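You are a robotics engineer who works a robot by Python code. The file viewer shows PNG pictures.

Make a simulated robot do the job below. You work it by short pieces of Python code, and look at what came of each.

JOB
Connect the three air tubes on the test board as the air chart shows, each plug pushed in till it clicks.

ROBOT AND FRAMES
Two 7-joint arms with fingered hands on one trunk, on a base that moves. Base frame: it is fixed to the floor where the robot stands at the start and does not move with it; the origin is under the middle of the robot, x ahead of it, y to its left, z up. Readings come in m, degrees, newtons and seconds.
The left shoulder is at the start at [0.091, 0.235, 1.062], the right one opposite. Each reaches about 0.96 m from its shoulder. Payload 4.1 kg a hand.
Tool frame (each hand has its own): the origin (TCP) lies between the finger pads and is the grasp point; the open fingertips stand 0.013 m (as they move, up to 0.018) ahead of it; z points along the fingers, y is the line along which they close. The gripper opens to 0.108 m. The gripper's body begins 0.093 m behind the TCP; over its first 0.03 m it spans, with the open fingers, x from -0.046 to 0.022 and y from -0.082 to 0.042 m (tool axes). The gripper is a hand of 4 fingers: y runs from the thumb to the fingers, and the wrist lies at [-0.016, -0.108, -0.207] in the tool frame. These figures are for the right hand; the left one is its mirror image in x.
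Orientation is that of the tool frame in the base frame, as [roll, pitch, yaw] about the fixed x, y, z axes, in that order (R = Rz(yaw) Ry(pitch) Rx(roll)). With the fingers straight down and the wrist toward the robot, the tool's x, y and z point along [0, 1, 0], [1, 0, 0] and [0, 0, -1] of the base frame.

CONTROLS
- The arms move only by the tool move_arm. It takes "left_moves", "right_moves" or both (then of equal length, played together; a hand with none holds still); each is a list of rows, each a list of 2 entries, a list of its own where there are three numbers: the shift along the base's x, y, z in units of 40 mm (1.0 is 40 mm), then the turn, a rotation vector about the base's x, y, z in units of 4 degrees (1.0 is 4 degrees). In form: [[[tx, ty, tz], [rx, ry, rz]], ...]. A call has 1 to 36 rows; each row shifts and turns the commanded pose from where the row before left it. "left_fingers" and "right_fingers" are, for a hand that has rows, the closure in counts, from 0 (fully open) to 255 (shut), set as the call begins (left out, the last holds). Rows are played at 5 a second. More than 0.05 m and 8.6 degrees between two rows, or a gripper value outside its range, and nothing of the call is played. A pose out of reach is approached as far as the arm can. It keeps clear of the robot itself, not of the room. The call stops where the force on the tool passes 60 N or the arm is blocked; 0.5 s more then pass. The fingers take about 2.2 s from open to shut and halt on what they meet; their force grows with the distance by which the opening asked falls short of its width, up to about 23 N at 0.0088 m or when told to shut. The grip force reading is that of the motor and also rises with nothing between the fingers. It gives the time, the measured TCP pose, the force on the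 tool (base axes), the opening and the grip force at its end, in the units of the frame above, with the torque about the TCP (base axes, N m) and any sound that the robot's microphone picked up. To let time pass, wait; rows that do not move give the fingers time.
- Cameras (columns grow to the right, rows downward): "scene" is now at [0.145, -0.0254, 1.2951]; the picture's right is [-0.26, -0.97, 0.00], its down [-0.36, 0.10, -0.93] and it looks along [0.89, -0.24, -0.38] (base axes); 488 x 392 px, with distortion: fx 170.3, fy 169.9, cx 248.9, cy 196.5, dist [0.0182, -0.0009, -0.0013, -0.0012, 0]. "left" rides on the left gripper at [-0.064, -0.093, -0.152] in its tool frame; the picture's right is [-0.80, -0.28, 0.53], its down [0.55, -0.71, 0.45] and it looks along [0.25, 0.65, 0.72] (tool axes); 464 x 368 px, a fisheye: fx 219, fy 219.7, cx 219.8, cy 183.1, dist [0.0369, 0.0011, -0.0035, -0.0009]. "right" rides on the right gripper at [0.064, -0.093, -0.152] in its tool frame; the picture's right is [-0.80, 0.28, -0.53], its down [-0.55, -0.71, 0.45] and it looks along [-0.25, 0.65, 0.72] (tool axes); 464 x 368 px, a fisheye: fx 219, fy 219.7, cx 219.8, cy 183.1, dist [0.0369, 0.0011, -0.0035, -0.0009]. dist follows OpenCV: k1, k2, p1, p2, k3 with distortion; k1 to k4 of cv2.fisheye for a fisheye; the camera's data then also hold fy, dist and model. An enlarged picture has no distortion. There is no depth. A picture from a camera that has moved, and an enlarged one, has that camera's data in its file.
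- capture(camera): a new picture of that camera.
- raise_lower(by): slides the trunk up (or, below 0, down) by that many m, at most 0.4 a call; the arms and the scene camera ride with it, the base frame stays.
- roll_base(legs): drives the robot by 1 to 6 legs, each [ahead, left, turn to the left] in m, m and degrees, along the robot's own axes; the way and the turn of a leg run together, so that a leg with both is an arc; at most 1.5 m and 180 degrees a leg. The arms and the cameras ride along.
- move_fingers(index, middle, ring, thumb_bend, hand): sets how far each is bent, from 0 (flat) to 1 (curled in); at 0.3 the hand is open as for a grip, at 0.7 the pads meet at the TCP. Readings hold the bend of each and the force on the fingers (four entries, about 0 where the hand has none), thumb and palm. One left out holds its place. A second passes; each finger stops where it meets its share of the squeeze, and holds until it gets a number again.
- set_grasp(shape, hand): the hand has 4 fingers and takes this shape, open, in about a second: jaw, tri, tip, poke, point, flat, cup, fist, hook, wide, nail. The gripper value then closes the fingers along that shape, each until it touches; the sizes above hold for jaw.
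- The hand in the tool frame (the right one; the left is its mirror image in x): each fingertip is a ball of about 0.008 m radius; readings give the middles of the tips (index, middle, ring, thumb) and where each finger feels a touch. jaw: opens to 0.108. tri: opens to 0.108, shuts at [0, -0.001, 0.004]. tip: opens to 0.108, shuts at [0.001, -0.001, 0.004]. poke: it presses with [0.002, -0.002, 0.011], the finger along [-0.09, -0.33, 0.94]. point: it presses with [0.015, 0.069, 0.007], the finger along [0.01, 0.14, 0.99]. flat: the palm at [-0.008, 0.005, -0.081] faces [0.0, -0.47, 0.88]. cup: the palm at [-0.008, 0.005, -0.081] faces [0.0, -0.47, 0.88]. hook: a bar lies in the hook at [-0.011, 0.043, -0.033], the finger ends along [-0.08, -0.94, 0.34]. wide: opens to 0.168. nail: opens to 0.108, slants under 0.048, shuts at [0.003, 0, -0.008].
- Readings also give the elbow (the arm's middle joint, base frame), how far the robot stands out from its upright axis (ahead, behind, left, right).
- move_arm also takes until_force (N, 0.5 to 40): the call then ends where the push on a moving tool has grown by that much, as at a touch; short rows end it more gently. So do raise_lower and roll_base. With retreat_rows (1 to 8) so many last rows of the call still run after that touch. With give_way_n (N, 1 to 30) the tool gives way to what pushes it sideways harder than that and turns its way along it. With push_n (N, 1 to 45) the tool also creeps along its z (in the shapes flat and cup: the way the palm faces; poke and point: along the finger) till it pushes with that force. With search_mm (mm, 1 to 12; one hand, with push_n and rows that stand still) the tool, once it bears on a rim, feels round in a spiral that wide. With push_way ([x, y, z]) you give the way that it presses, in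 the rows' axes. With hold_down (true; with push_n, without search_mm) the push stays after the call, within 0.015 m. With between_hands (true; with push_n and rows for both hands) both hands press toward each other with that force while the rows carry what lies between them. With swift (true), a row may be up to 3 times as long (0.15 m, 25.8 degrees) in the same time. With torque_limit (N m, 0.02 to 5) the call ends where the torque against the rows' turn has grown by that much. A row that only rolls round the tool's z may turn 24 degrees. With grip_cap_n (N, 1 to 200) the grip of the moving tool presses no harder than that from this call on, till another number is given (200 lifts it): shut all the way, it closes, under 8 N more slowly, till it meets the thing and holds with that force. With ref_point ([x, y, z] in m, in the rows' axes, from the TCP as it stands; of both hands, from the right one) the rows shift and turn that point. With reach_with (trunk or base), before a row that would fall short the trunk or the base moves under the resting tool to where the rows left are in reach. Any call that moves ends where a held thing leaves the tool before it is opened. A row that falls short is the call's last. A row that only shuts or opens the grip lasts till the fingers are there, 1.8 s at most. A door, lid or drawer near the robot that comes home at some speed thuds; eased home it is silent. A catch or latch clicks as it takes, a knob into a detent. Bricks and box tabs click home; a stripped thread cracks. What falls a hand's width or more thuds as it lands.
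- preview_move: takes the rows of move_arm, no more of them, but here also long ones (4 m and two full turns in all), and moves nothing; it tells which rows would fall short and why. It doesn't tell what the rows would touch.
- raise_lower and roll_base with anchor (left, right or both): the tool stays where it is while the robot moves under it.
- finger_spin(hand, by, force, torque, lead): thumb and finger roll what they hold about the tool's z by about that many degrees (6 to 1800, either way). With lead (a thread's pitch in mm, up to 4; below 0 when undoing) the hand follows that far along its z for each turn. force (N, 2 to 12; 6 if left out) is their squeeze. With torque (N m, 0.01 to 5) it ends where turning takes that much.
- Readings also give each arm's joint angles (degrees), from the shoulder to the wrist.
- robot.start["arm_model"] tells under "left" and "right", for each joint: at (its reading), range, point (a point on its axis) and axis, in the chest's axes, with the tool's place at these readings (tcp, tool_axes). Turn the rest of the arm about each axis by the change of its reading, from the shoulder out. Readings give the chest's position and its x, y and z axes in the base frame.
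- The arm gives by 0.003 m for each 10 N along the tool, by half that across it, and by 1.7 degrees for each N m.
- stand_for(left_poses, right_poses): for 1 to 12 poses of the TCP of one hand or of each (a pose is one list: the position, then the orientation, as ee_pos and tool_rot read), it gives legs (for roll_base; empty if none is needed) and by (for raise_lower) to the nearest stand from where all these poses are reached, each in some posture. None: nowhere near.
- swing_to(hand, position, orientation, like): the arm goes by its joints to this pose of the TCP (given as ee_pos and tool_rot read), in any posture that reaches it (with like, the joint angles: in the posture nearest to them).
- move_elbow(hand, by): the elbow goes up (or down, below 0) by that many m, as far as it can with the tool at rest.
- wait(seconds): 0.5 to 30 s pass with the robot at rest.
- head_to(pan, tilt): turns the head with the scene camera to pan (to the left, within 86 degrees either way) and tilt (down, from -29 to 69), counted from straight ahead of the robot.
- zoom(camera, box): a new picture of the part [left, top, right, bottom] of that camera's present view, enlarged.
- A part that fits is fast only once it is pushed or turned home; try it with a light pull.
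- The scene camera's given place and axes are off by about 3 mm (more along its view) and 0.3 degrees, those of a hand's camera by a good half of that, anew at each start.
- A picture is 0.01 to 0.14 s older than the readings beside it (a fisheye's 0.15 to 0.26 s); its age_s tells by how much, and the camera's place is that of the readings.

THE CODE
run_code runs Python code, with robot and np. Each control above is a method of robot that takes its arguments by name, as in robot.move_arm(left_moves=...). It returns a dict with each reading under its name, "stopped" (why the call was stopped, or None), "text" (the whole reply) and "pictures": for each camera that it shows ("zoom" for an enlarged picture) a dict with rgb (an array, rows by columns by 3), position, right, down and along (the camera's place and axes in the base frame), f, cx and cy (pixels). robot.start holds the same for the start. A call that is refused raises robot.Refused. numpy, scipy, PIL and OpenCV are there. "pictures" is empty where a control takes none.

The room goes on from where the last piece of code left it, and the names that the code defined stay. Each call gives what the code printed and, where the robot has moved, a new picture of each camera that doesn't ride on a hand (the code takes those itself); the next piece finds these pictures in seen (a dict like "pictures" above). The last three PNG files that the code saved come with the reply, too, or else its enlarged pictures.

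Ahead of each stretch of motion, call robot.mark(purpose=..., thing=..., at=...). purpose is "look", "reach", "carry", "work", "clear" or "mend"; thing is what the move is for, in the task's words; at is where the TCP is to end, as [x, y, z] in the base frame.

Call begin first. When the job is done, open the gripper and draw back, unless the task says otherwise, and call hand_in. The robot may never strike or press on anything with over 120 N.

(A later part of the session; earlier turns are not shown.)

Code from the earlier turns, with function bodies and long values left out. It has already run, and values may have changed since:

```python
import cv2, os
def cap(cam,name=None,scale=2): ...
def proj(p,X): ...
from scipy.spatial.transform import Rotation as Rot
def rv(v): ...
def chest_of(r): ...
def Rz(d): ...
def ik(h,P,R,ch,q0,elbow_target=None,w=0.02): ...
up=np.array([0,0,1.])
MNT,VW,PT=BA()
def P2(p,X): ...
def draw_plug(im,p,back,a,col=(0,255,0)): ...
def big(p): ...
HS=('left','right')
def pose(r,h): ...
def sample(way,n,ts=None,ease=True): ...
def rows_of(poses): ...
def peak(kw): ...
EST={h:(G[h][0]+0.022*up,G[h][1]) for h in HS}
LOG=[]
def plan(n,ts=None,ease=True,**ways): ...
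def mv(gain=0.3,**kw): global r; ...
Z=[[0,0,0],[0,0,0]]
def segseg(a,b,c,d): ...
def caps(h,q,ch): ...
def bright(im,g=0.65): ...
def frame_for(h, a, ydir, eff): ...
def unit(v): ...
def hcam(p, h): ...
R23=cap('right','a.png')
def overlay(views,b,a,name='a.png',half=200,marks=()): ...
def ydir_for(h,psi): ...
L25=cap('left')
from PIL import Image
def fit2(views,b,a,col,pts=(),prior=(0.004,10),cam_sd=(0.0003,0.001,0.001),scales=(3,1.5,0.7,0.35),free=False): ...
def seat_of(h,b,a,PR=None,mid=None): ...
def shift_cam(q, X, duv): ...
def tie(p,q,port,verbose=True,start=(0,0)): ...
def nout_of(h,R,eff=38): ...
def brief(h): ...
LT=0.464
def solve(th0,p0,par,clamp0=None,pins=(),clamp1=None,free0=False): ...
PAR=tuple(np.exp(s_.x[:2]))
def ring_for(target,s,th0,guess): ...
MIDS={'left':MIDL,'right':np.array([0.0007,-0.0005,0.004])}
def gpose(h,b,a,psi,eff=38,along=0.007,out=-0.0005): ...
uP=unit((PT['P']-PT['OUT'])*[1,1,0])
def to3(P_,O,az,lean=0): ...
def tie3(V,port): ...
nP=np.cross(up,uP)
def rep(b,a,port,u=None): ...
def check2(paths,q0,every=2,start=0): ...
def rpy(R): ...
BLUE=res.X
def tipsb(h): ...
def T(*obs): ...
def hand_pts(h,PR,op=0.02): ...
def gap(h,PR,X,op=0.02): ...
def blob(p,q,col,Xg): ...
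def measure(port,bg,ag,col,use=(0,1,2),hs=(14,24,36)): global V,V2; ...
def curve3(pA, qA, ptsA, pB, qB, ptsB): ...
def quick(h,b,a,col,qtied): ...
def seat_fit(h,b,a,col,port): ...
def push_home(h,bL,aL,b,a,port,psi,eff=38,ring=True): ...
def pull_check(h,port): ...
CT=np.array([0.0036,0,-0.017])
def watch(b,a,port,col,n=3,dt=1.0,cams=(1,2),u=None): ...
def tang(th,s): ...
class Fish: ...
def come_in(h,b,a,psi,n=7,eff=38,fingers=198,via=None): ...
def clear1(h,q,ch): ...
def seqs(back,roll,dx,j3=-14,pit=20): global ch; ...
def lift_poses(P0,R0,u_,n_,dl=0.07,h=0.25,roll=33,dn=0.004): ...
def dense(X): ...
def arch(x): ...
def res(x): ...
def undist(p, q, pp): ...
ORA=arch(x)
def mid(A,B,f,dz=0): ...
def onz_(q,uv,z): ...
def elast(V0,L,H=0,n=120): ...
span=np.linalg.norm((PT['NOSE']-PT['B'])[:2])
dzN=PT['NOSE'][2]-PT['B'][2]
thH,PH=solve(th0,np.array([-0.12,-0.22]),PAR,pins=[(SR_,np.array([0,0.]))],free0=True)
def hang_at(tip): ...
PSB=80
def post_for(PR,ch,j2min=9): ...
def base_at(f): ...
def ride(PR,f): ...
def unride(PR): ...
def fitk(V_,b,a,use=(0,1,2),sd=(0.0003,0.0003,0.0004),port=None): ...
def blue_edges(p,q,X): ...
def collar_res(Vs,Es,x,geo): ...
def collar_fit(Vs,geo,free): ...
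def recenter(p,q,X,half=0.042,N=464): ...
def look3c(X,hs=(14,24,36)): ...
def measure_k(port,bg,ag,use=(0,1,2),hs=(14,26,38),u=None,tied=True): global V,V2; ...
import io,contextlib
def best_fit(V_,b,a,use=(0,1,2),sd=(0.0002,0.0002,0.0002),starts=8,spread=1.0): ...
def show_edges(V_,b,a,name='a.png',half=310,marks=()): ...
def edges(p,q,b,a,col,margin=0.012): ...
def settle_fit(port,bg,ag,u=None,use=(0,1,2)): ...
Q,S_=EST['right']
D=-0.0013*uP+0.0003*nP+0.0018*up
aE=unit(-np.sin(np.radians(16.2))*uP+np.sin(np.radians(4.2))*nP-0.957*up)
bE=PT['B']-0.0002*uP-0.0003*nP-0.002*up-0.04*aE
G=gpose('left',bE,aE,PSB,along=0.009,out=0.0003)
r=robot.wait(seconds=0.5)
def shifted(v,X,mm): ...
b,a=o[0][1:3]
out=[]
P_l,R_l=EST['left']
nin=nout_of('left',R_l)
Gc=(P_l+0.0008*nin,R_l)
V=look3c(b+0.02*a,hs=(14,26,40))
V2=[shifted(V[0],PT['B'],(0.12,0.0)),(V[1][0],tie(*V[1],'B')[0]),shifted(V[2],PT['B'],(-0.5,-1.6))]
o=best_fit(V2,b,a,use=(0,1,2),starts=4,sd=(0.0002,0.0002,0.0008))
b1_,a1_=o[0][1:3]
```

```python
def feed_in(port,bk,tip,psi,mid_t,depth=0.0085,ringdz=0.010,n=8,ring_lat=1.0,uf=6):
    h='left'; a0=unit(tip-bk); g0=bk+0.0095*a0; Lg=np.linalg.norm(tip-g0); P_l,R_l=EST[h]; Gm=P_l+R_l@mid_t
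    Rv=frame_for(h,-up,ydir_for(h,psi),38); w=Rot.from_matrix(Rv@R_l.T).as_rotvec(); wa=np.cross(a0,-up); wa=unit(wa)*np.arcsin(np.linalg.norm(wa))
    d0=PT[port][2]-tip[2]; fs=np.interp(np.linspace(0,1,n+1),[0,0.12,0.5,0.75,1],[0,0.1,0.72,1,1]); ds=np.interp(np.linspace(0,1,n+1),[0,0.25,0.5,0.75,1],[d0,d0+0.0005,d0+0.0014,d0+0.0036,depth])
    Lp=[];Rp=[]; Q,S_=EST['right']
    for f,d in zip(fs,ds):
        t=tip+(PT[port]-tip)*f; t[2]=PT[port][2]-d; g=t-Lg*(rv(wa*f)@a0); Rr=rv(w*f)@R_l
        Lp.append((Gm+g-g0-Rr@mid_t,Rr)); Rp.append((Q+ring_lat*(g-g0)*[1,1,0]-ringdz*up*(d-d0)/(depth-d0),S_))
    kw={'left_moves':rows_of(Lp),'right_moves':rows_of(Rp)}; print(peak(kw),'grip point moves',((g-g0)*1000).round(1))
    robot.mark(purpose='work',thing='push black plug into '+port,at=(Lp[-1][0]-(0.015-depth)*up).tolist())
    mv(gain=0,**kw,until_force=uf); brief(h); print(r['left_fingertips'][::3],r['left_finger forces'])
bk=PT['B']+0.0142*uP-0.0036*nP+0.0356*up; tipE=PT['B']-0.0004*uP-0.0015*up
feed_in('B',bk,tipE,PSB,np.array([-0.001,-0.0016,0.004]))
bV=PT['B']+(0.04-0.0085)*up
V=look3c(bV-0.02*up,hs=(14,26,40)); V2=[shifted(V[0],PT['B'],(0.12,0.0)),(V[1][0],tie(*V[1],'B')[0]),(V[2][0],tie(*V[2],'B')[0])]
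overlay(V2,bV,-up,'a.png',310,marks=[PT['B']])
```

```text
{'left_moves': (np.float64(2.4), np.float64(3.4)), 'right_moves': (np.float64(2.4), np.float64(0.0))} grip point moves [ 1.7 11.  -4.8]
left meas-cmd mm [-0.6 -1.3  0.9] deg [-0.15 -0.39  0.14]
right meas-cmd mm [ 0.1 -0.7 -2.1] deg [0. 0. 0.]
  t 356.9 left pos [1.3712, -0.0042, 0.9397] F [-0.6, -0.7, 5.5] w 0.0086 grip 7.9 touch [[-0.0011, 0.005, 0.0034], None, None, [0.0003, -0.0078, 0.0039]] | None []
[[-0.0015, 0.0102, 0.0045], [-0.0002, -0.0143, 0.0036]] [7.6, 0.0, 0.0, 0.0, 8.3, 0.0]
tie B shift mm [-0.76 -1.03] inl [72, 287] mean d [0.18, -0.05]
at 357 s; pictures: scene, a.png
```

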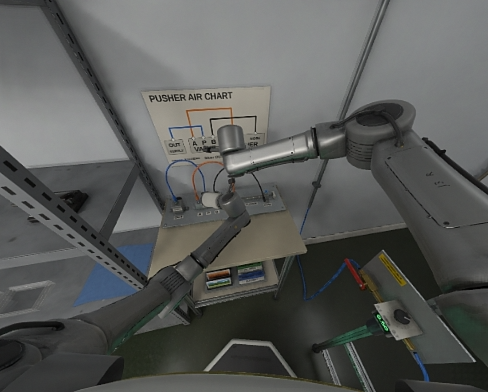

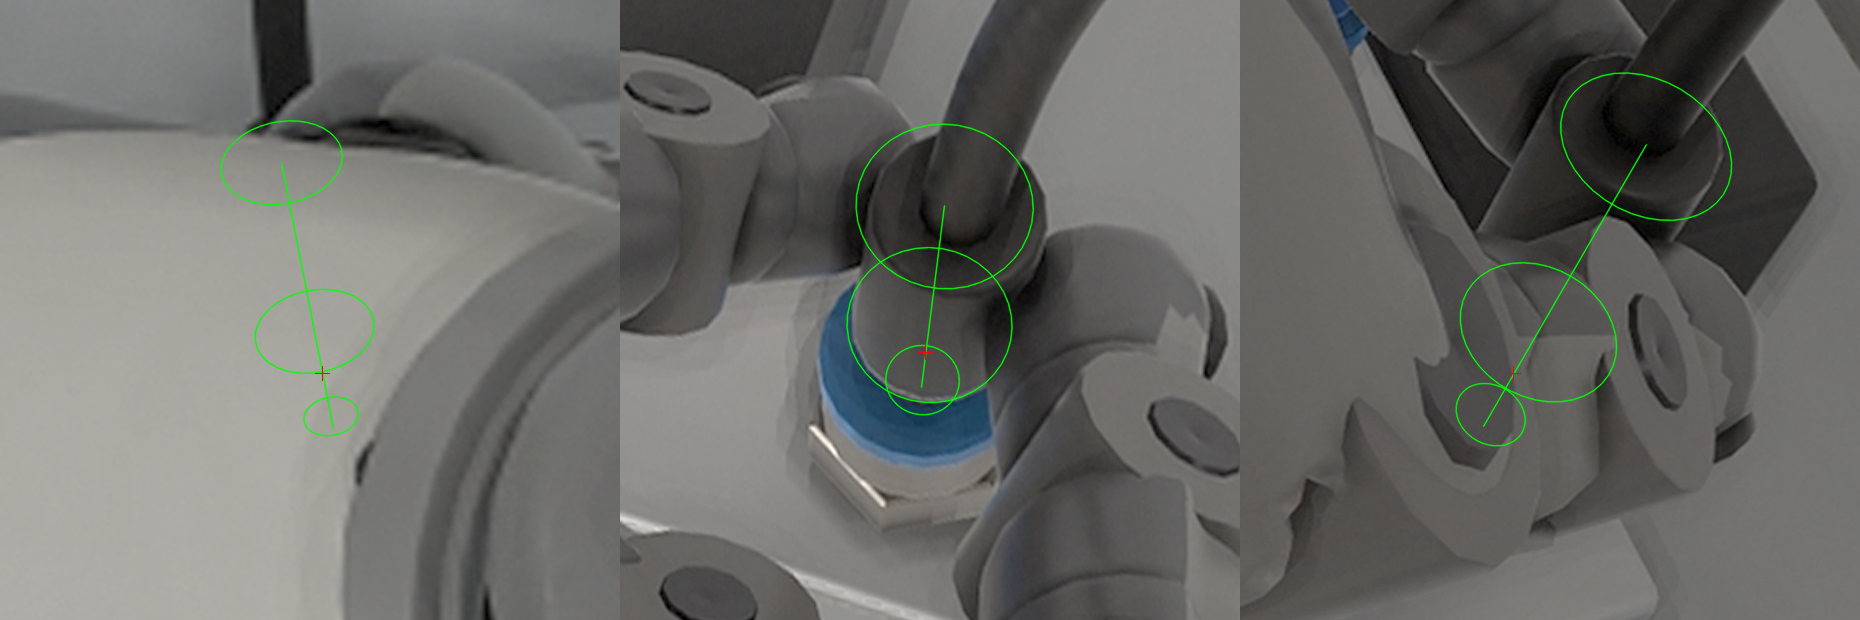

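```python
for i in (44,45,74,75,83,84): print(i,LOG[i]['left_ee_pos'],LOG[i]['left_wrist_force'],LOG[i].get('left_mean force'))
h='left'; cmd=(EST[h][0]-0.017*up+0.0005*nP,EST[h][1])
robot.mark(purpose='work',thing='push black plug into B',at=(EST[h][0]-0.008*up).tolist())
mv(gain=0,left_moves=[Z]+[[list((-0.017*up+0.0005*nP)/6/0.04),[0,0,0]]]*6+[Z],left_fingers=255,grip_cap_n=200,until_force=20); brief(h)
EST[h]=pose(r,h) if r['stopped'] else cmd
print(r.get('left_mean force'),r['left_fingertips'][::3])
bV=PT['B']+0.025*up
V=look3c(bV-0.015*up,hs=(14,26,40)); V2=[shifted(V[0],PT['B'],(0.12,0.0)),(V[1][0],tie(*V[1],'B')[0]),(V[2][0],tie(*V[2],'B')[0])]
overlay(V2,bV,-up,'a.png',310,marks=[PT['B']])
```

```text
44 [1.3672, 0.0392, 0.9409] [0.1, 0.5, 5.1] None
45 [1.3677, 0.0403, 0.9317] [0.3, 2.5, 18.8] None
74 [1.363, 0.0821, 0.9394] [-0.2, -1.1, 4.1] None
75 [1.3634, 0.0806, 0.9294] [-1.6, -1.3, 15.0] None
83 [1.3816, -0.0985, 0.9382] [-0.3, 0.1, 5.2] None
84 [1.3813, -0.1002, 0.9279] [1.2, 3.2, 16.2] None
left meas-cmd mm [-1.   0.1  8.5] deg [-0.16 -0.49  0.04]
right meas-cmd mm [-1.8 -0.6  0.5] deg [-0.03 -0.1  -0.  ]
  t 359.6 left pos [1.3713, -0.0028, 0.9303] F [1.1, 0.2, 18.3] w 0.0081 grip 22.7 touch [[-0.0014, 0.005, 0.0029], None, None, [0.0006, -0.0077, 0.0021]] | None ['heard: snap']
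None [[-0.0016, 0.0087, 0.0041], [-0.0001, -0.0127, 0.0026]]
tie B shift mm [-0.67 -1.26] inl [0, 173] mean d [None, -0.02]
at 360 s; pictures: scene, a.png
```

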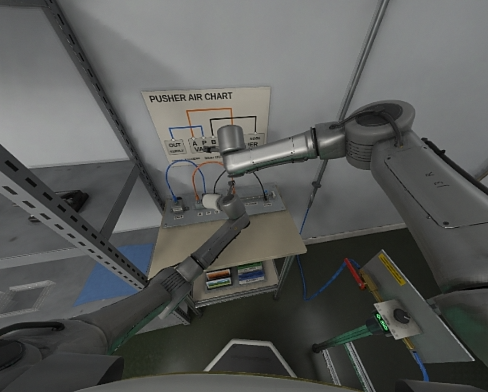

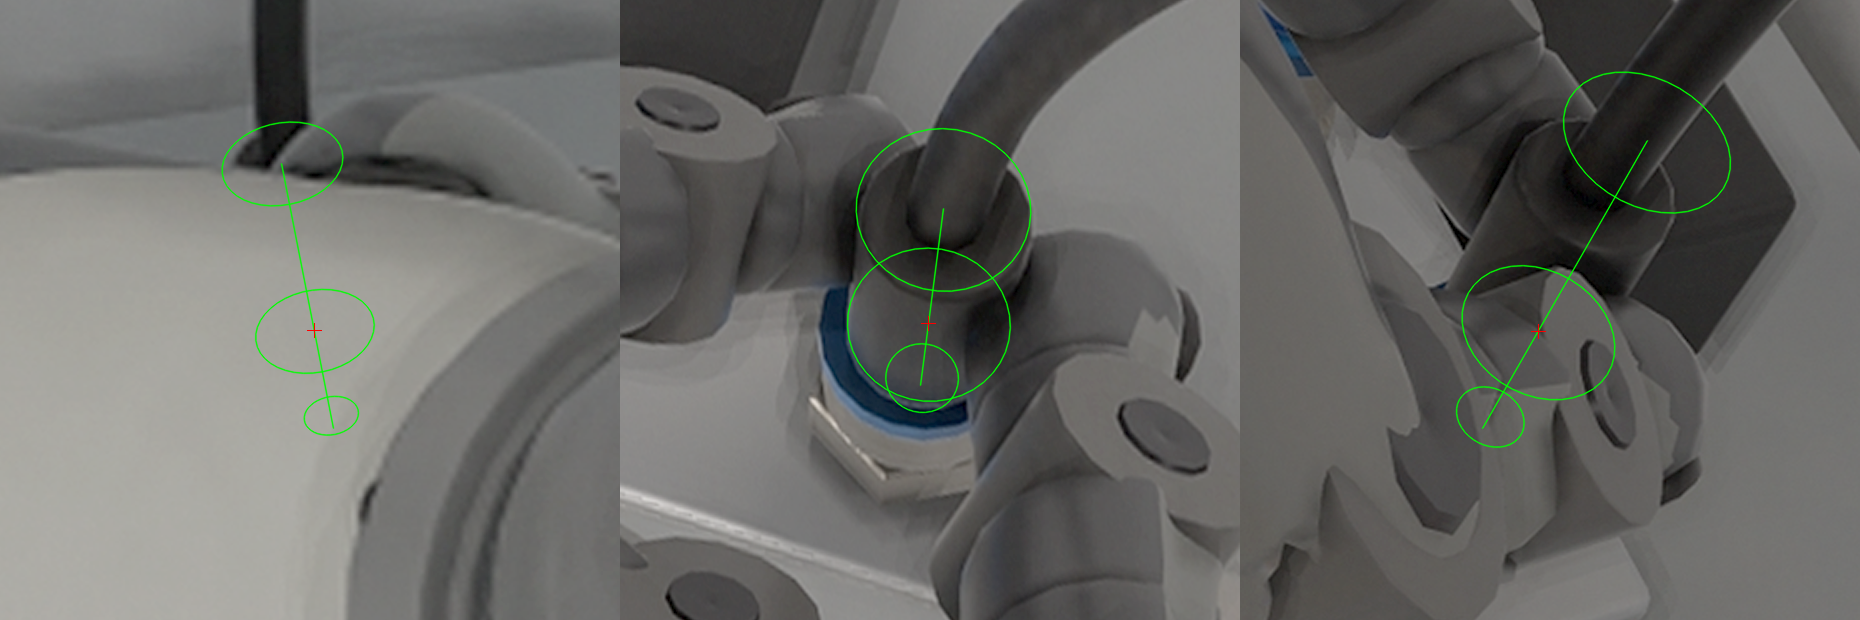

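```python
pull_check('left','B'); print(r.get('left_mean force'),r['text'].split('\n')[-1])
V=look3c(bV-0.015*up,hs=(14,26,40)); V2=[shifted(V[0],PT['B'],(0.12,0.0)),(V[1][0],tie(*V[1],'B')[0]),(V[2][0],tie(*V[2],'B')[0])]
overlay(V2,bV,-up,'a.png',310,marks=[PT['B']])
pr=cap('right','r.png',2)
```

```text
left meas-cmd mm [ 0.3 -0.2 -3.1] deg [-0.03  0.4   0.22]
right meas-cmd mm [ 0.2 -0.6 -1.7] deg [0. 0. 0.]
  t 361.7 left pos [1.3726, -0.0031, 0.932] F [0.1, -2.3, -3.0] w 0.0071 grip 23.1 touch [[-0.0015, 0.0053, 0.0028], None, None, [0.0004, -0.0071, 0.0021]] | None []
rose mm 1.7
[-0.9, -2.1, -0.98] head pan, tilt: [3.1, 44.0]
tie B shift mm [-1.15 -0.06] inl [0, 222] mean d [None, -0.01]
at 362 s; pictures: scene, a.png, r.png
```

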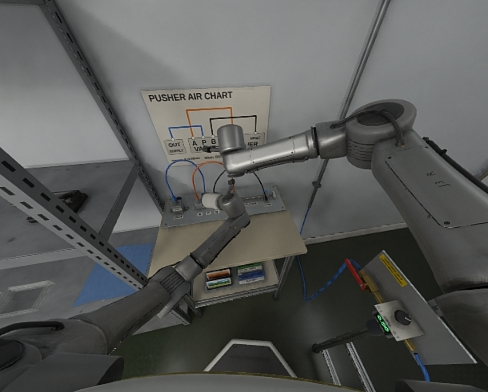

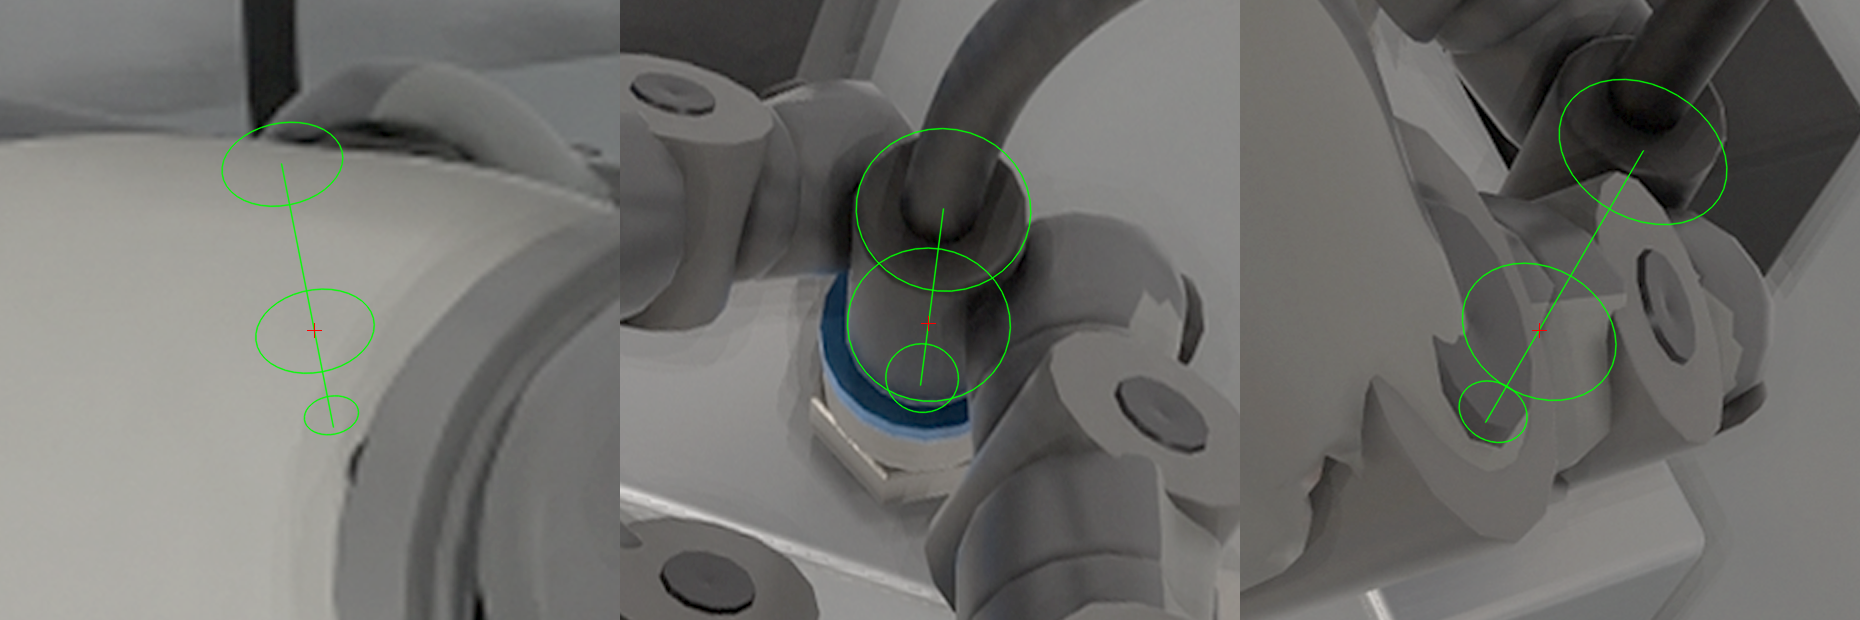

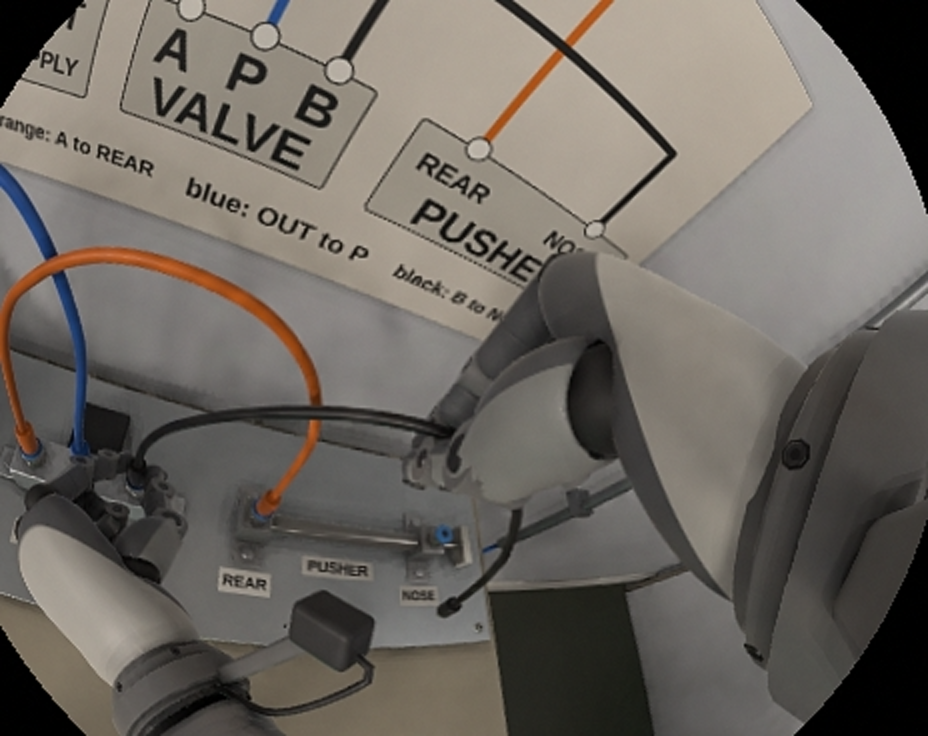

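```python
PORTX=PT['NOSE']; uN=unit((PT['NOSE']-PT['B'])*[1,1,0]); nN=np.cross(up,uN)
Q,S_=EST['right']; Cr=Q+S_@CT; d=Cr-PT['B']; az=np.degrees(np.arctan2(d[0],-d[1])); X2=np.array([np.linalg.norm(d[:2]),d[2]]); print('ring',X2,az)
thB,PB=solve(thH,np.array([0,-0.015]),PAR,clamp0=np.pi/2,pins=[(0.233,X2)]); Xb=to3(PB,PT['B'],az); print('model free plug',Xb[-2],Xb[-1],solve.F)
S4=cap('scene'); V=look3c((Xb[-2]+Xb[-1])/2,hs=(16,28,30))
Image.fromarray(np.hstack([bright(big(p_))[::2,::2] for p_,_ in V])).save('b.png')
```

```text
ring [0.1249 0.2053] -9.903991552726362
model free plug [ 1.3317 -0.2529  0.9469] [ 1.3299 -0.263   0.9082] [[0.3765 1.2903]]
at 362 s; pictures: b.png
```

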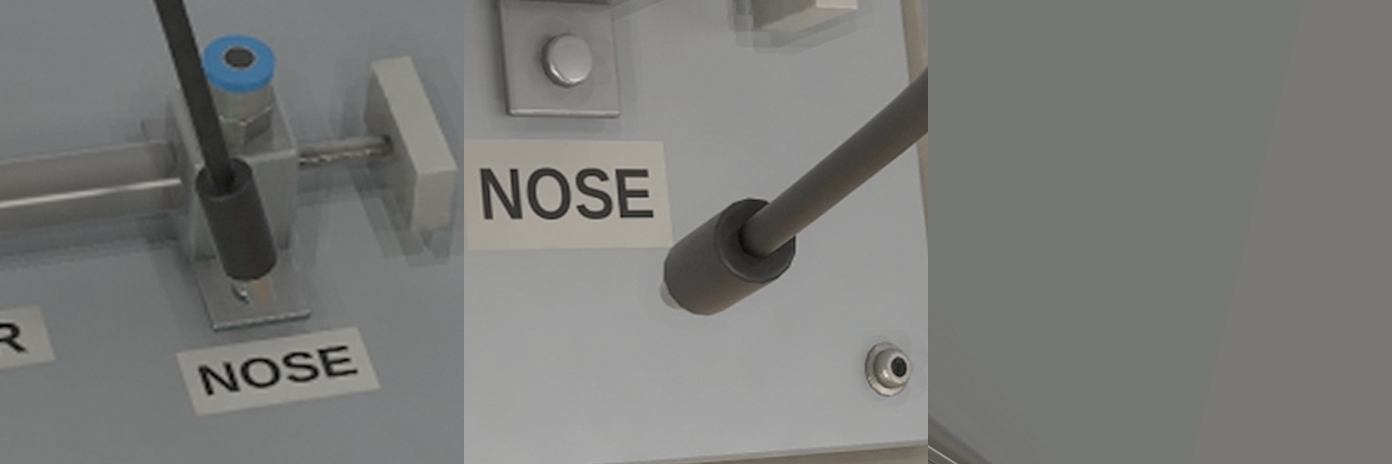

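```python
X,e=T((V[0][1],2*223,2*181),(V[1][1],2*(758-464),2*240)); print(X,e)
b,a=fitk(V[:2],X,unit(Xb[-1]-Xb[-2]),use=(0,1),sd=(0.0005,0.0005)); tipF=b+0.04*a; print('seen',b,tipF,'minus model',((tipF-Xb[-1])*1000).round(1),a)
ud=Rz(az)@np.array([0,-1.,0]); dF=tipF-PT['B']; print('in plane',dF@ud,dF[2],'off plane',dF@np.cross(up,ud),'tilt',np.degrees(np.arcsin(a@ud)))
for s_r in (0.228,0.231,0.234,0.237,0.24):
    th,Pp=solve(thB,np.array([0,-0.015]),PAR,clamp0=np.pi/2,pins=[(s_r,X2)]); print(s_r,Pp[-1].round(4),round(90+np.degrees(th[-1]),1),round(np.degrees(tang(th,s_r)),1),solve.F.round(2))
```

```text
[ 1.3257 -0.2541  0.9485] [0.3 0.3]
fit2 inliers [63, 146] rms mm [0.23, 0.07] cam offs [ 0.1  0.1 -0.2 -0.1]
seen [ 1.3257 -0.2539  0.949 ] [ 1.3236 -0.2649  0.9106] minus model [-6.3 -1.8  2.4] [-0.0522 -0.274  -0.9603]
in plane 0.26486598926313387 -0.003977696416022081 off plane -0.0058815264267083915 tilt 16.19263659528002
0.228 [ 0.2705 -0.0012] 15.5 13.2 [[0.84 1.9 ]]
0.231 [ 0.2647 -0.0053] 15.0 7.5 [[0.51 1.47]]
0.234 [ 0.261  -0.0064] 14.9 3.4 [[0.33 1.22]]
0.237 [ 0.2577 -0.0065] 14.8 0.2 [[0.2  1.06]]
0.24 [ 0.2544 -0.0067] 14.8 -2.8 [[0.1  0.94]]
at 362 s; pictures: a.png
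```

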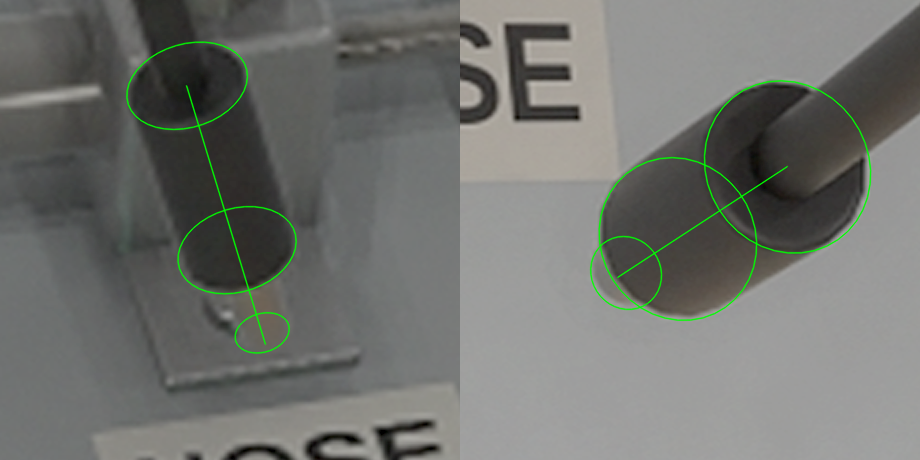

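```python
for s_r in (0.231,0.238,0.246):
    th,Pp=solve(thB,np.array([0,-0.015]),PAR,clamp0=np.pi/2,pins=[(s_r,X2)])
    for hz in (0.008,0.0):
        X,th2,P2_,ang,Fn,Ft,err=ring_for(np.array([span,dzN+hz]),s_r,th,np.array([0.124+(s_r-0.231)*0.8,0.207]))
        J=np.array([(solve(th2,np.array([0,-0.015]),PAR,clamp0=np.pi/2,pins=[(s_r,X+0.0005*e)])[1][-1]-solve(th2,np.array([0,-0.015]),PAR,clamp0=np.pi/2,pins=[(s_r,X-0.0005*e)])[1][-1])/0.001 for e in np.eye(2)]).T
        print(s_r,hz,'ring',X.round(4),'tangent %.0f Fn %.2f Ft %.2f tilt %.1f'%(ang,Fn,Ft,90+np.degrees(th2[-1])),'J',J.round(2).tolist())
    # compliance of the tip: forces for small displacements
    K=[]
    for e in np.eye(2):
        solve(th2,np.array([0,-0.015]),PAR,clamp0=np.pi/2,pins=[(s_r,X),(LT+0.04,P2_[-1]+0.002*e)]); K.append(solve.F[1]/0.002)
    C=np.linalg.inv(np.array(K).T); print('   compliance',C.round(3).tolist(),'outward per up',round(C[0,1]/C[1,1],2))
```

```text
0.231 0.008 ring [0.1222 0.2102] tangent 19 Fn 1.45 Ft 1.26 tilt 15.9 J [[1.93, 1.72], [1.12, 3.06]]
0.231 0.0 ring [0.1257 0.2063] tangent 16 Fn 1.37 Ft 1.04 tilt 15.3 J [[1.89, 1.59], [1.01, 2.81]]
   compliance [[0.497, 0.237], [0.276, 0.166]] outward per up 1.43
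0.238 0.008 ring [0.128  0.2097] tangent 5 Fn 1.30 Ft 0.53 tilt 16.1 J [[1.79, 1.45], [0.87, 2.59]]
0.238 0.0 ring [0.1314 0.2053] tangent 2 Fn 1.22 Ft 0.41 tilt 15.5 J [[1.77, 1.36], [0.81, 2.42]]
   compliance [[0.47, 0.221], [0.264, 0.152]] outward per up 1.45
0.246 0.008 ring [0.1349 0.2093] tangent 6 Fn 1.03 Ft 0.34 tilt 16.3 J [[1.67, 1.22], [0.66, 2.2]]
0.246 0.0 ring [0.1383 0.2046] tangent 3 Fn 0.98 Ft 0.25 tilt 15.7 J [[1.66, 1.16], [0.62, 2.09]]
   compliance [[0.444, 0.206], [0.254, 0.142]] outward per up 1.45
at 362 s; pictures: none, as the robot has not moved
```

```python
SR_=0.231; thB,PB=solve(thB,np.array([0,-0.015]),PAR,clamp0=np.pi/2,pins=[(SR_,X2)]); biasT=np.array([dF@ud,dF[2]])-PB[-1]; print(biasT)
XN,thN,PN,ang,Fn,Ft,err=ring_for(np.array([span,dzN+0.007])-biasT,SR_,thB,X2); print(XN,ang)
azN=np.degrees(np.arctan2(uN[0],-uN[1])); azT=np.degrees(np.arctan2(dF[0],-dF[1])); dAz=azN-azT-0.4; print(azN,azT,dAz)
dpitch=tang(thB,SR_)-tang(thN,SR_)
def ring_pose(f,g):
    Y=Rz(dAz*f); Xf=X2+(XN-X2)*g; u_=Y@ud; R_=rv(np.cross(up,u_)*dpitch*g)@Y@S_; return PT['B']+Xf[0]*u_+Xf[1]*up-R_@CT,R_
PSN=38; aN=unit(-np.cos(np.radians(15.5))*up+np.sin(np.radians(15.5))*uN); bN=PT['NOSE']-0.002*up-0.04*aN
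GN=gpose('left',bN,aN,PSN,along=0.009,out=0.0003); ninN=nout_of('left',GN[1]); print(GN[0],rpy(GN[1]),ninN)
LwN=(GN[0]-0.055*ninN+0.006*up,GN[1]); L0=EST['left']; ninB=nout_of('left',L0[1])
w1=(L0[0]-0.034*ninB+0.006*up,L0[1]); w2=mid(w1,LwN,0.55); w2[0][:]=[1.325,-0.11,0.957]
n=16; ts=[0,0.25,0.62,1]; pathL=sample([L0,w1,w2,LwN],n,ts)
fs=np.clip(np.arange(n+1)/11,0,1); fs=0.5-0.5*np.cos(np.pi*fs); gs=np.clip(fs*2,0,1); pathR=[ring_pose(f,g) for f,g in zip(fs,gs)]
kwN={'left_moves':[Z]*2+rows_of(pathL),'right_moves':[Z]*2+rows_of(pathR)}; print(peak(kwN))
ch=chest_of(r); q0={h:np.array(r[h+'_joint angles']) for h in HS}; q1=check2({'left':pathL,'right':pathR},q0,4)
for i in range(0,n+1,2):
    Xk=to3(PB+(PN-PB)*gs[i],PT['B'],az+dAz*fs[i]); print(i,'L-black',gap('left',pathL[i],Xk[4:],0.024),'L-orange',gap('left',pathL[i],ORA,0.024),'L-blue',gap('left',pathL[i],BLUE,0.024),'R-orange',gap('right',pathR[i],ORA,0.008),'k-o %.4f'%(np.linalg.norm(dense(Xk)[:,None]-dense(ORA)[None],axis=2).min()-0.006))
GNv=gpose('left',PT['NOSE']+0.025*up,-up,PSN,along=0.0095)
check2({'left':[LwN,GN,GNv]},q1,1); print([(gap('left',G_,Xk[4:-7],0.02),gap('left',G_,ORA,0.02)) for G_ in (GN,GNv)])
print('lowest hand point',[round(float((hand_pts('left',G_)[0][:,2]-hand_pts('left',G_)[1]).min()),3) for G_ in (LwN,GN,GNv)])
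print(robot.preview_move(**kwN)['text'].split('\n')[0])
```

```text
[0.0001 0.0013]
[0.1231 0.2091] 18.336378729791015
5.638503264048252 -11.176073597771428 16.414576861819683
[ 1.3974 -0.2602  0.9417] [-159.16362121021896, 62.89479663831169, 150.6692391171718] [ 0.6788 -0.7029  0.2125]
{'left_moves': (np.float64(34.2), np.float64(7.8)), 'right_moves': (np.float64(5.3), np.float64(2.5))}
4 arms 0.068 cam-fing | L 0.088 fore-edge | R 0.214 upper-pole [ 28.  12. -38.  84. -34. -95. 149.] [ 97.  22. -97.  85.  52. -69.  99.]
8 arms 0.093 cam-hand | L 0.090 upper-post | R 0.213 upper-pole [ 26.  13. -42.  93. -31. -87. 146.] [ 97.  23. -98.  82.  52. -61.  89.]
12 arms 0.108 hand-fing | L 0.076 wrist-edge | R 0.212 upper-pole [ 28.  14. -46.  89. -26. -67. 147.] [ 97.  23. -98.  81.  52. -58.  86.]
16 arms 0.106 hand-fing | L 0.063 wrist-edge | R 0.212 upper-pole [ 32.  12. -49.  79. -25. -54. 150.] [ 97.  23. -98.  81.  52. -58.  86.]
0 L-black (0.033, 3) L-orange (0.032, 2) L-blue (0.002, 2) R-orange (0.052, 0) k-o 0.0174
2 L-black (0.037, 3) L-orange (0.035, 2) L-blue (0.005, 0) R-orange (0.051, 0) k-o 0.0158
4 L-black (0.043, 1) L-orange (0.043, 2) L-blue (0.014, 0) R-orange (0.05, 0) k-o 0.0117
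6 L-black (0.049, 1) L-orange (0.056, 2) L-blue (0.027, 0) R-orange (0.049, 0) k-o 0.0061
8 L-black (0.046, 2) L-orange (0.053, 1) L-blue (0.066, 2) R-orange (0.048, 1) k-o 0.0009
10 L-black (0.063, 4) L-orange (0.033, 0) L-blue (0.095, 4) R-orange (0.047, 1) k-o -0.0021
12 L-black (0.079, 4) L-orange (0.035, 2) L-blue (0.122, 6) R-orange (0.047, 1) k-o -0.0025
14 L-black (0.068, 1) L-orange (0.03, 4) L-blue (0.14, 6) R-orange (0.047, 1) k-o -0.0025
16 L-black (0.051, 0) L-orange (0.037, 4) L-blue (0.152, 10) R-orange (0.047, 1) k-o -0.0025
1 arms 0.096 hand-fing | L 0.085 wrist-edge | R 0.212 upper-pole [ 44.  12. -58.  68. -19. -53. 161.] [ 97.  23. -98.  81.  52. -58.  86.]
2 arms 0.103 hand-fing | L 0.093 wrist-edge | R 0.212 upper-pole [ 53.  12. -71.  65.  -8. -64. 156.] [ 97.  23. -98.  81.  52. -58.  86.]
[((0.06, 7), (0.049, 10)), ((0.045, 6), (0.063, 10))]
lowest hand point [0.915, 0.921, 0.92]
every row is in reach
at 362 s; pictures: scene
```

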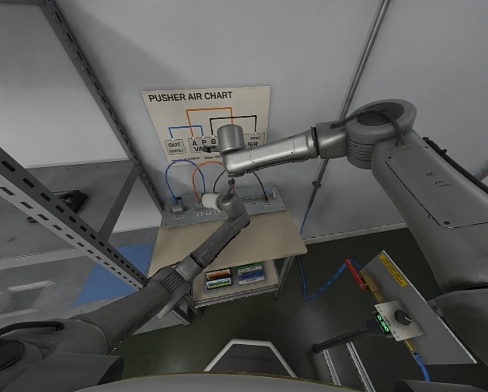

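```python
So=S4['position']; print(So)
for back,dl in ((0.055,0),(0.08,0),(0.08,0.02),(0.10,0.0),(0.10,0.02),(0.12,0.01)):
    Lw_=(GN[0]-back*unit(ninN*[1,1,0])-dl*uN+0.012*up,GN[1]); ql=ik('left',Lw_[0],Lw_[1],ch,q1['left'])[0]
    cs=caps('left',ql,ch); Cp,rad=hand_pts('left',Lw_)
    o_=[]
    for X_ in (PT['NOSE'],bN):
        o_.append(min([(round(segseg(So,X_,c[1],c[2]+1e-6)-c[3],3),c[0]) for c in cs]+[(round(segseg(So,X_,c,c+1e-6)-rr,3),'pt') for c,rr in zip(Cp,rad)]))
    Ro=hcam(R23,'right')['position']; Rc_=pathR[-1][0]+pathR[-1][1]@np.array([0.064,-0.093,-0.152]); Lc_=Lw_[0]+Lw_[1]@np.array([-0.064,-0.093,-0.152])
    print(back,dl,Lw_[0].round(3),o_,gap('left',Lw_,ORA,0.02),'%.3f %s-%s'%clear1('left',ql,ch),ql.round(),'left cam px',proj(dict(hcam(L25,'left'),position=Lc_,**{k_:Lw_[1]@EST['left'][1].T@hcam(L25,'left')[k_] for k_ in ('right','down','along')}),PT['NOSE']).round()*2)
print('right cam px',proj(dict(hcam(R23,'right'),position=Rc_,**{k_:pathR[-1][1]@EST['right'][1].T@hcam(R23,'right')[k_] for k_ in ('right','down','along')}),PT['NOSE']).round()*2)
```

```text
[ 0.7487 -0.1271  1.5194]
0.055 0 [ 1.359 -0.221  0.954] [(np.float64(0.018), 'pt'), (np.float64(0.016), 'cam')] (0.037, 4) 0.079 wrist-edge [ 33.  13. -48.  82. -23. -56. 148.] left cam px [502. 496.]
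0.08 0 [ 1.342 -0.203  0.954] [(np.float64(0.032), 'fing'), (np.float64(0.032), 'cam')] (0.035, 4) 0.074 wrist-edge [ 30.  15. -48.  87. -23. -58. 148.] left cam px [530. 494.]
0.08 0.02 [ 1.34  -0.183  0.954] [(np.float64(0.052), 'fing'), (np.float64(0.052), 'cam')] (0.029, 4) 0.063 upper-post [ 29.  18. -48.  90. -22. -58. 147.] left cam px [554. 510.]
0.1 0.0 [ 1.328 -0.188  0.954] [(np.float64(0.048), 'fing'), (np.float64(0.049), 'cam')] (0.041, 4) 0.068 upper-post [ 28.  17. -48.  91. -23. -59. 147.] left cam px [552. 492.]
0.1 0.02 [ 1.326 -0.168  0.954] [(np.float64(0.067), 'fing'), (np.float64(0.068), 'cam')] (0.042, 4) 0.057 upper-post [ 27.  19. -48.  94. -22. -59. 147.] left cam px [572. 508.]
0.12 0.01 [ 1.313 -0.164  0.954] [(np.float64(0.075), 'fing'), (np.float64(0.076), 'cam')] (0.052, 2) 0.058 upper-post [ 25.  20. -48.  96. -23. -60. 147.] left cam px [580. 498.]
right cam px [420. 612.]
at 362 s; pictures: none, as the robot has not moved
```

```python
LwN=(GN[0]-0.07*unit(ninN*[1,1,0])+0.010*up,GN[1]); w2=mid(w1,LwN,0.55); w2[0][:]=[1.322,-0.105,0.955]
pathL=sample([L0,w1,w2,LwN],n,ts); kwN={'left_moves':[Z]*2+rows_of(pathL),'right_moves':[Z]*2+rows_of(pathR)}; print(peak(kwN))
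robot.mark(purpose='carry',thing='black tube, free plug to NOSE',at=pathR[-1][0].tolist())
mv(**kwN,left_fingers=200)
for h in HS: brief(h)
r=robot.wait(seconds=1.0); LOG.append(r)
S4=cap('scene'); bg=PT['NOSE']+0.007*up-0.04*aN
V=look3c(bg+0.026*aN,hs=(14,28,38)); Image.fromarray(np.hstack([bright(big(p_))[::2,::2] for p_,_ in V])).save('b.png')
pr=cap('right','r.png',2)
```

```text
{'left_moves': (np.float64(32.7), np.float64(7.8)), 'right_moves': (np.float64(5.3), np.float64(2.5))}
left meas-cmd mm [0.  1.1 0.2] deg [-0.19  0.1   0.12]
right meas-cmd mm [-1.3 -1.5 -0.3] deg [-0.04  0.18  0.09]
  t 366.6 left pos [1.3488, -0.2088, 0.9519] F [0.0, 0.7, 0.0] w 0.0235 grip 0.0 touch None | None []
  t 366.6 right pos [1.3903, -0.1335, 1.1069] F [-0.8, -0.4, -0.7] w 0.0 grip 7.8 touch None | None []
at 368 s; pictures: scene, b.png, r.png
```

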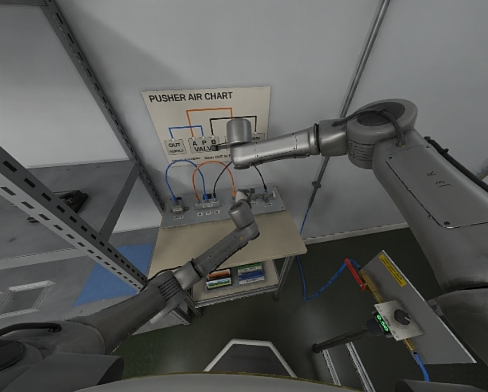

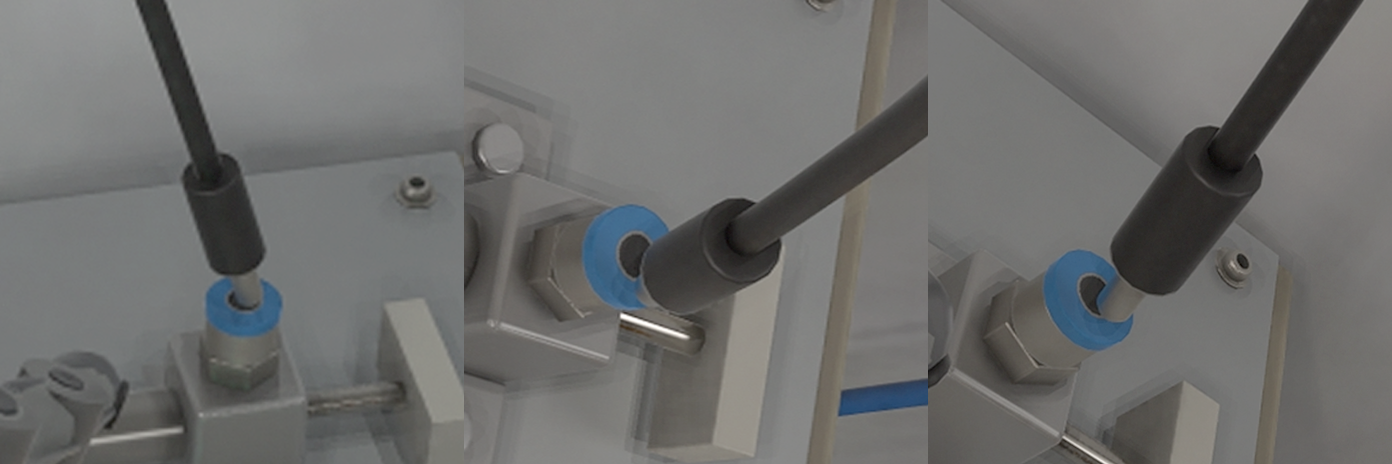

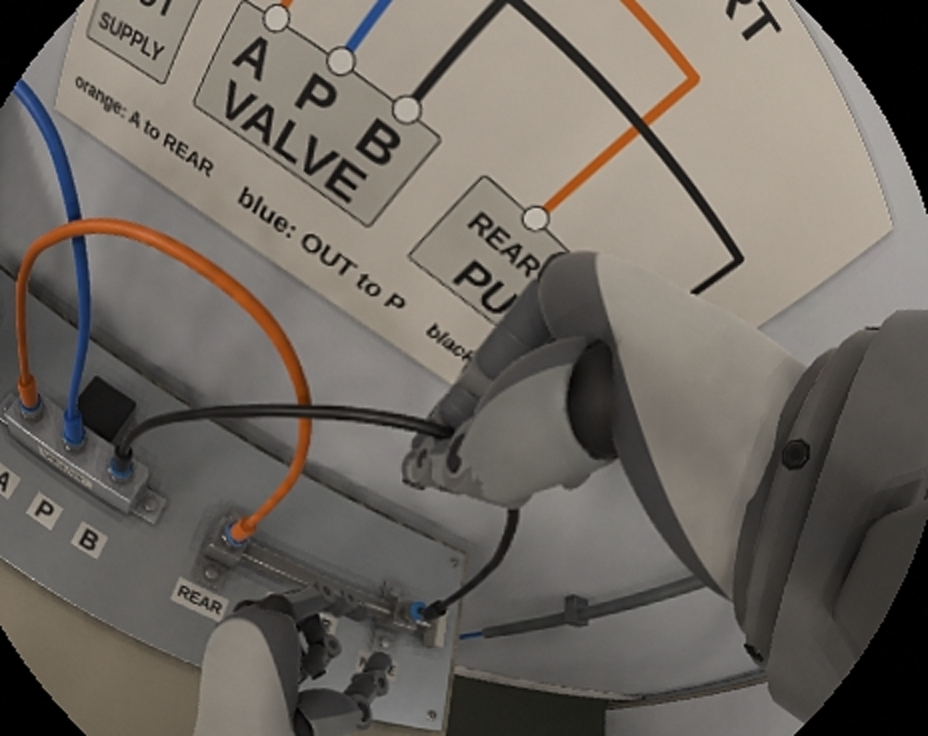

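```python
X,e=T((V[0][1],2*208,2*172),(V[1][1],2*(741-464),2*240),(V[2][1],2*(1222-928),2*162)); print(X,e)
def quick(port,b,a,u=None,starts=2,show=True):
    global V,V2
    with contextlib.redirect_stdout(io.StringIO()):
        V=look3c(b+0.026*a,hs=(14,28,38)); V2=tie3(V,port)
        b,a=fit2(V2,b,a,'k',prior=(0.01,6),cam_sd=(0.0003,)*3,scales=(3,2,1.2))
    o=best_fit(V2,b,a,starts=starts); b,a=o[0][1:3]; print(r['t'],o[0][3].replace('fit2 ','')); rep(b,a,port,u)
    if show: show_edges(V2,b,a,marks=[PT[port]])
    return b,a
b,a=quick('NOSE',X,aN,uN)
for i in range(2):
    r=robot.wait(seconds=1.0); b,a=quick('NOSE',b,a,uN)
```

```text
[ 1.3931 -0.2597  0.9573] [0.2 0.3 0.1]
367.7 inliers [98, 91, 111] rms mm [0.15, 0.11, 0.11] cam offs [-0.  -0.   0.  -0.  -0.1  0.1]
tip: along row -0.6, toward wall -7.6, up 5.3 | tilt row 16.5 wall -1.7
368.7 inliers [94, 53, 122] rms mm [0.15, 0.15, 0.09] cam offs [ 0.  0. -0. -0. -0. -0.]
tip: along row -0.8, toward wall -6.0, up 5.1 | tilt row 15.8 wall -2.2
369.7 inliers [100, 61, 118] rms mm [0.13, 0.14, 0.1] cam offs [ 0.   0.1 -0.  -0.1  0.  -0. ]
tip: along row -0.6, toward wall -5.0, up 5.0 | tilt row 15.9 wall -1.8
at 370 s; pictures: scene, a.png
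```

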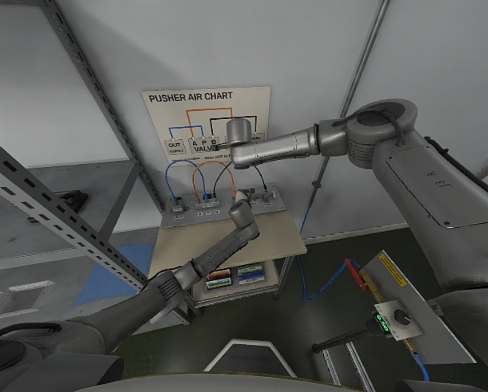

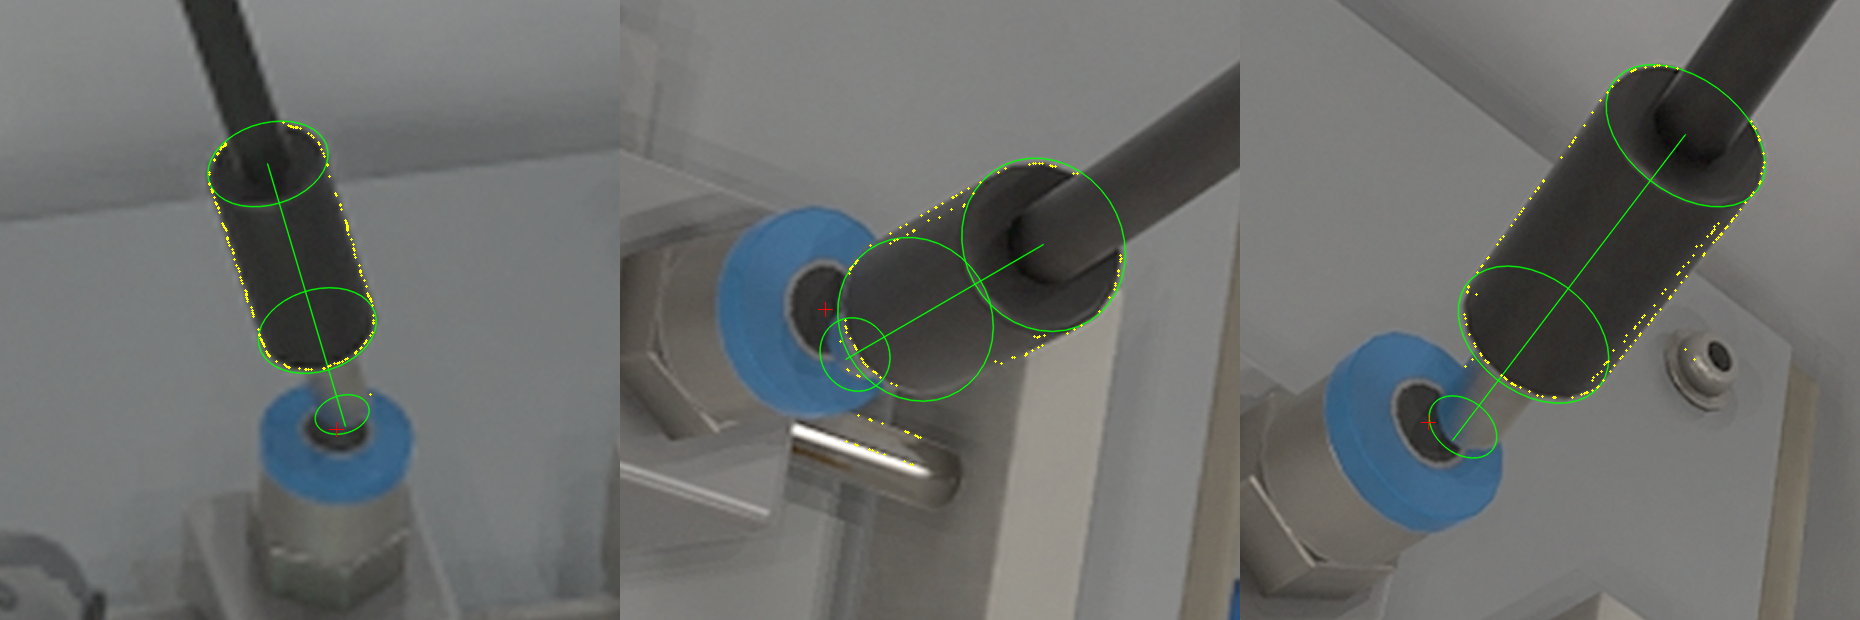

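```python
for i in range(2):
    r=robot.wait(seconds=1.5); b,a=quick('NOSE',b,a,uN,starts=4)
```

```text
371.2 inliers [108, 89, 116] rms mm [0.15, 0.09, 0.1] cam offs [-0.   0.1  0.1 -0.1 -0.  -0. ]
tip: along row -0.3, toward wall -3.9, up 4.7 | tilt row 16.4 wall -0.5
372.7 inliers [101, 85, 123] rms mm [0.15, 0.11, 0.1] cam offs [-0.   0.1  0.  -0.1  0.  -0. ]
tip: along row -0.5, toward wall -4.0, up 4.7 | tilt row 16.1 wall -0.8
at 373 s; pictures: scene, a.png
```

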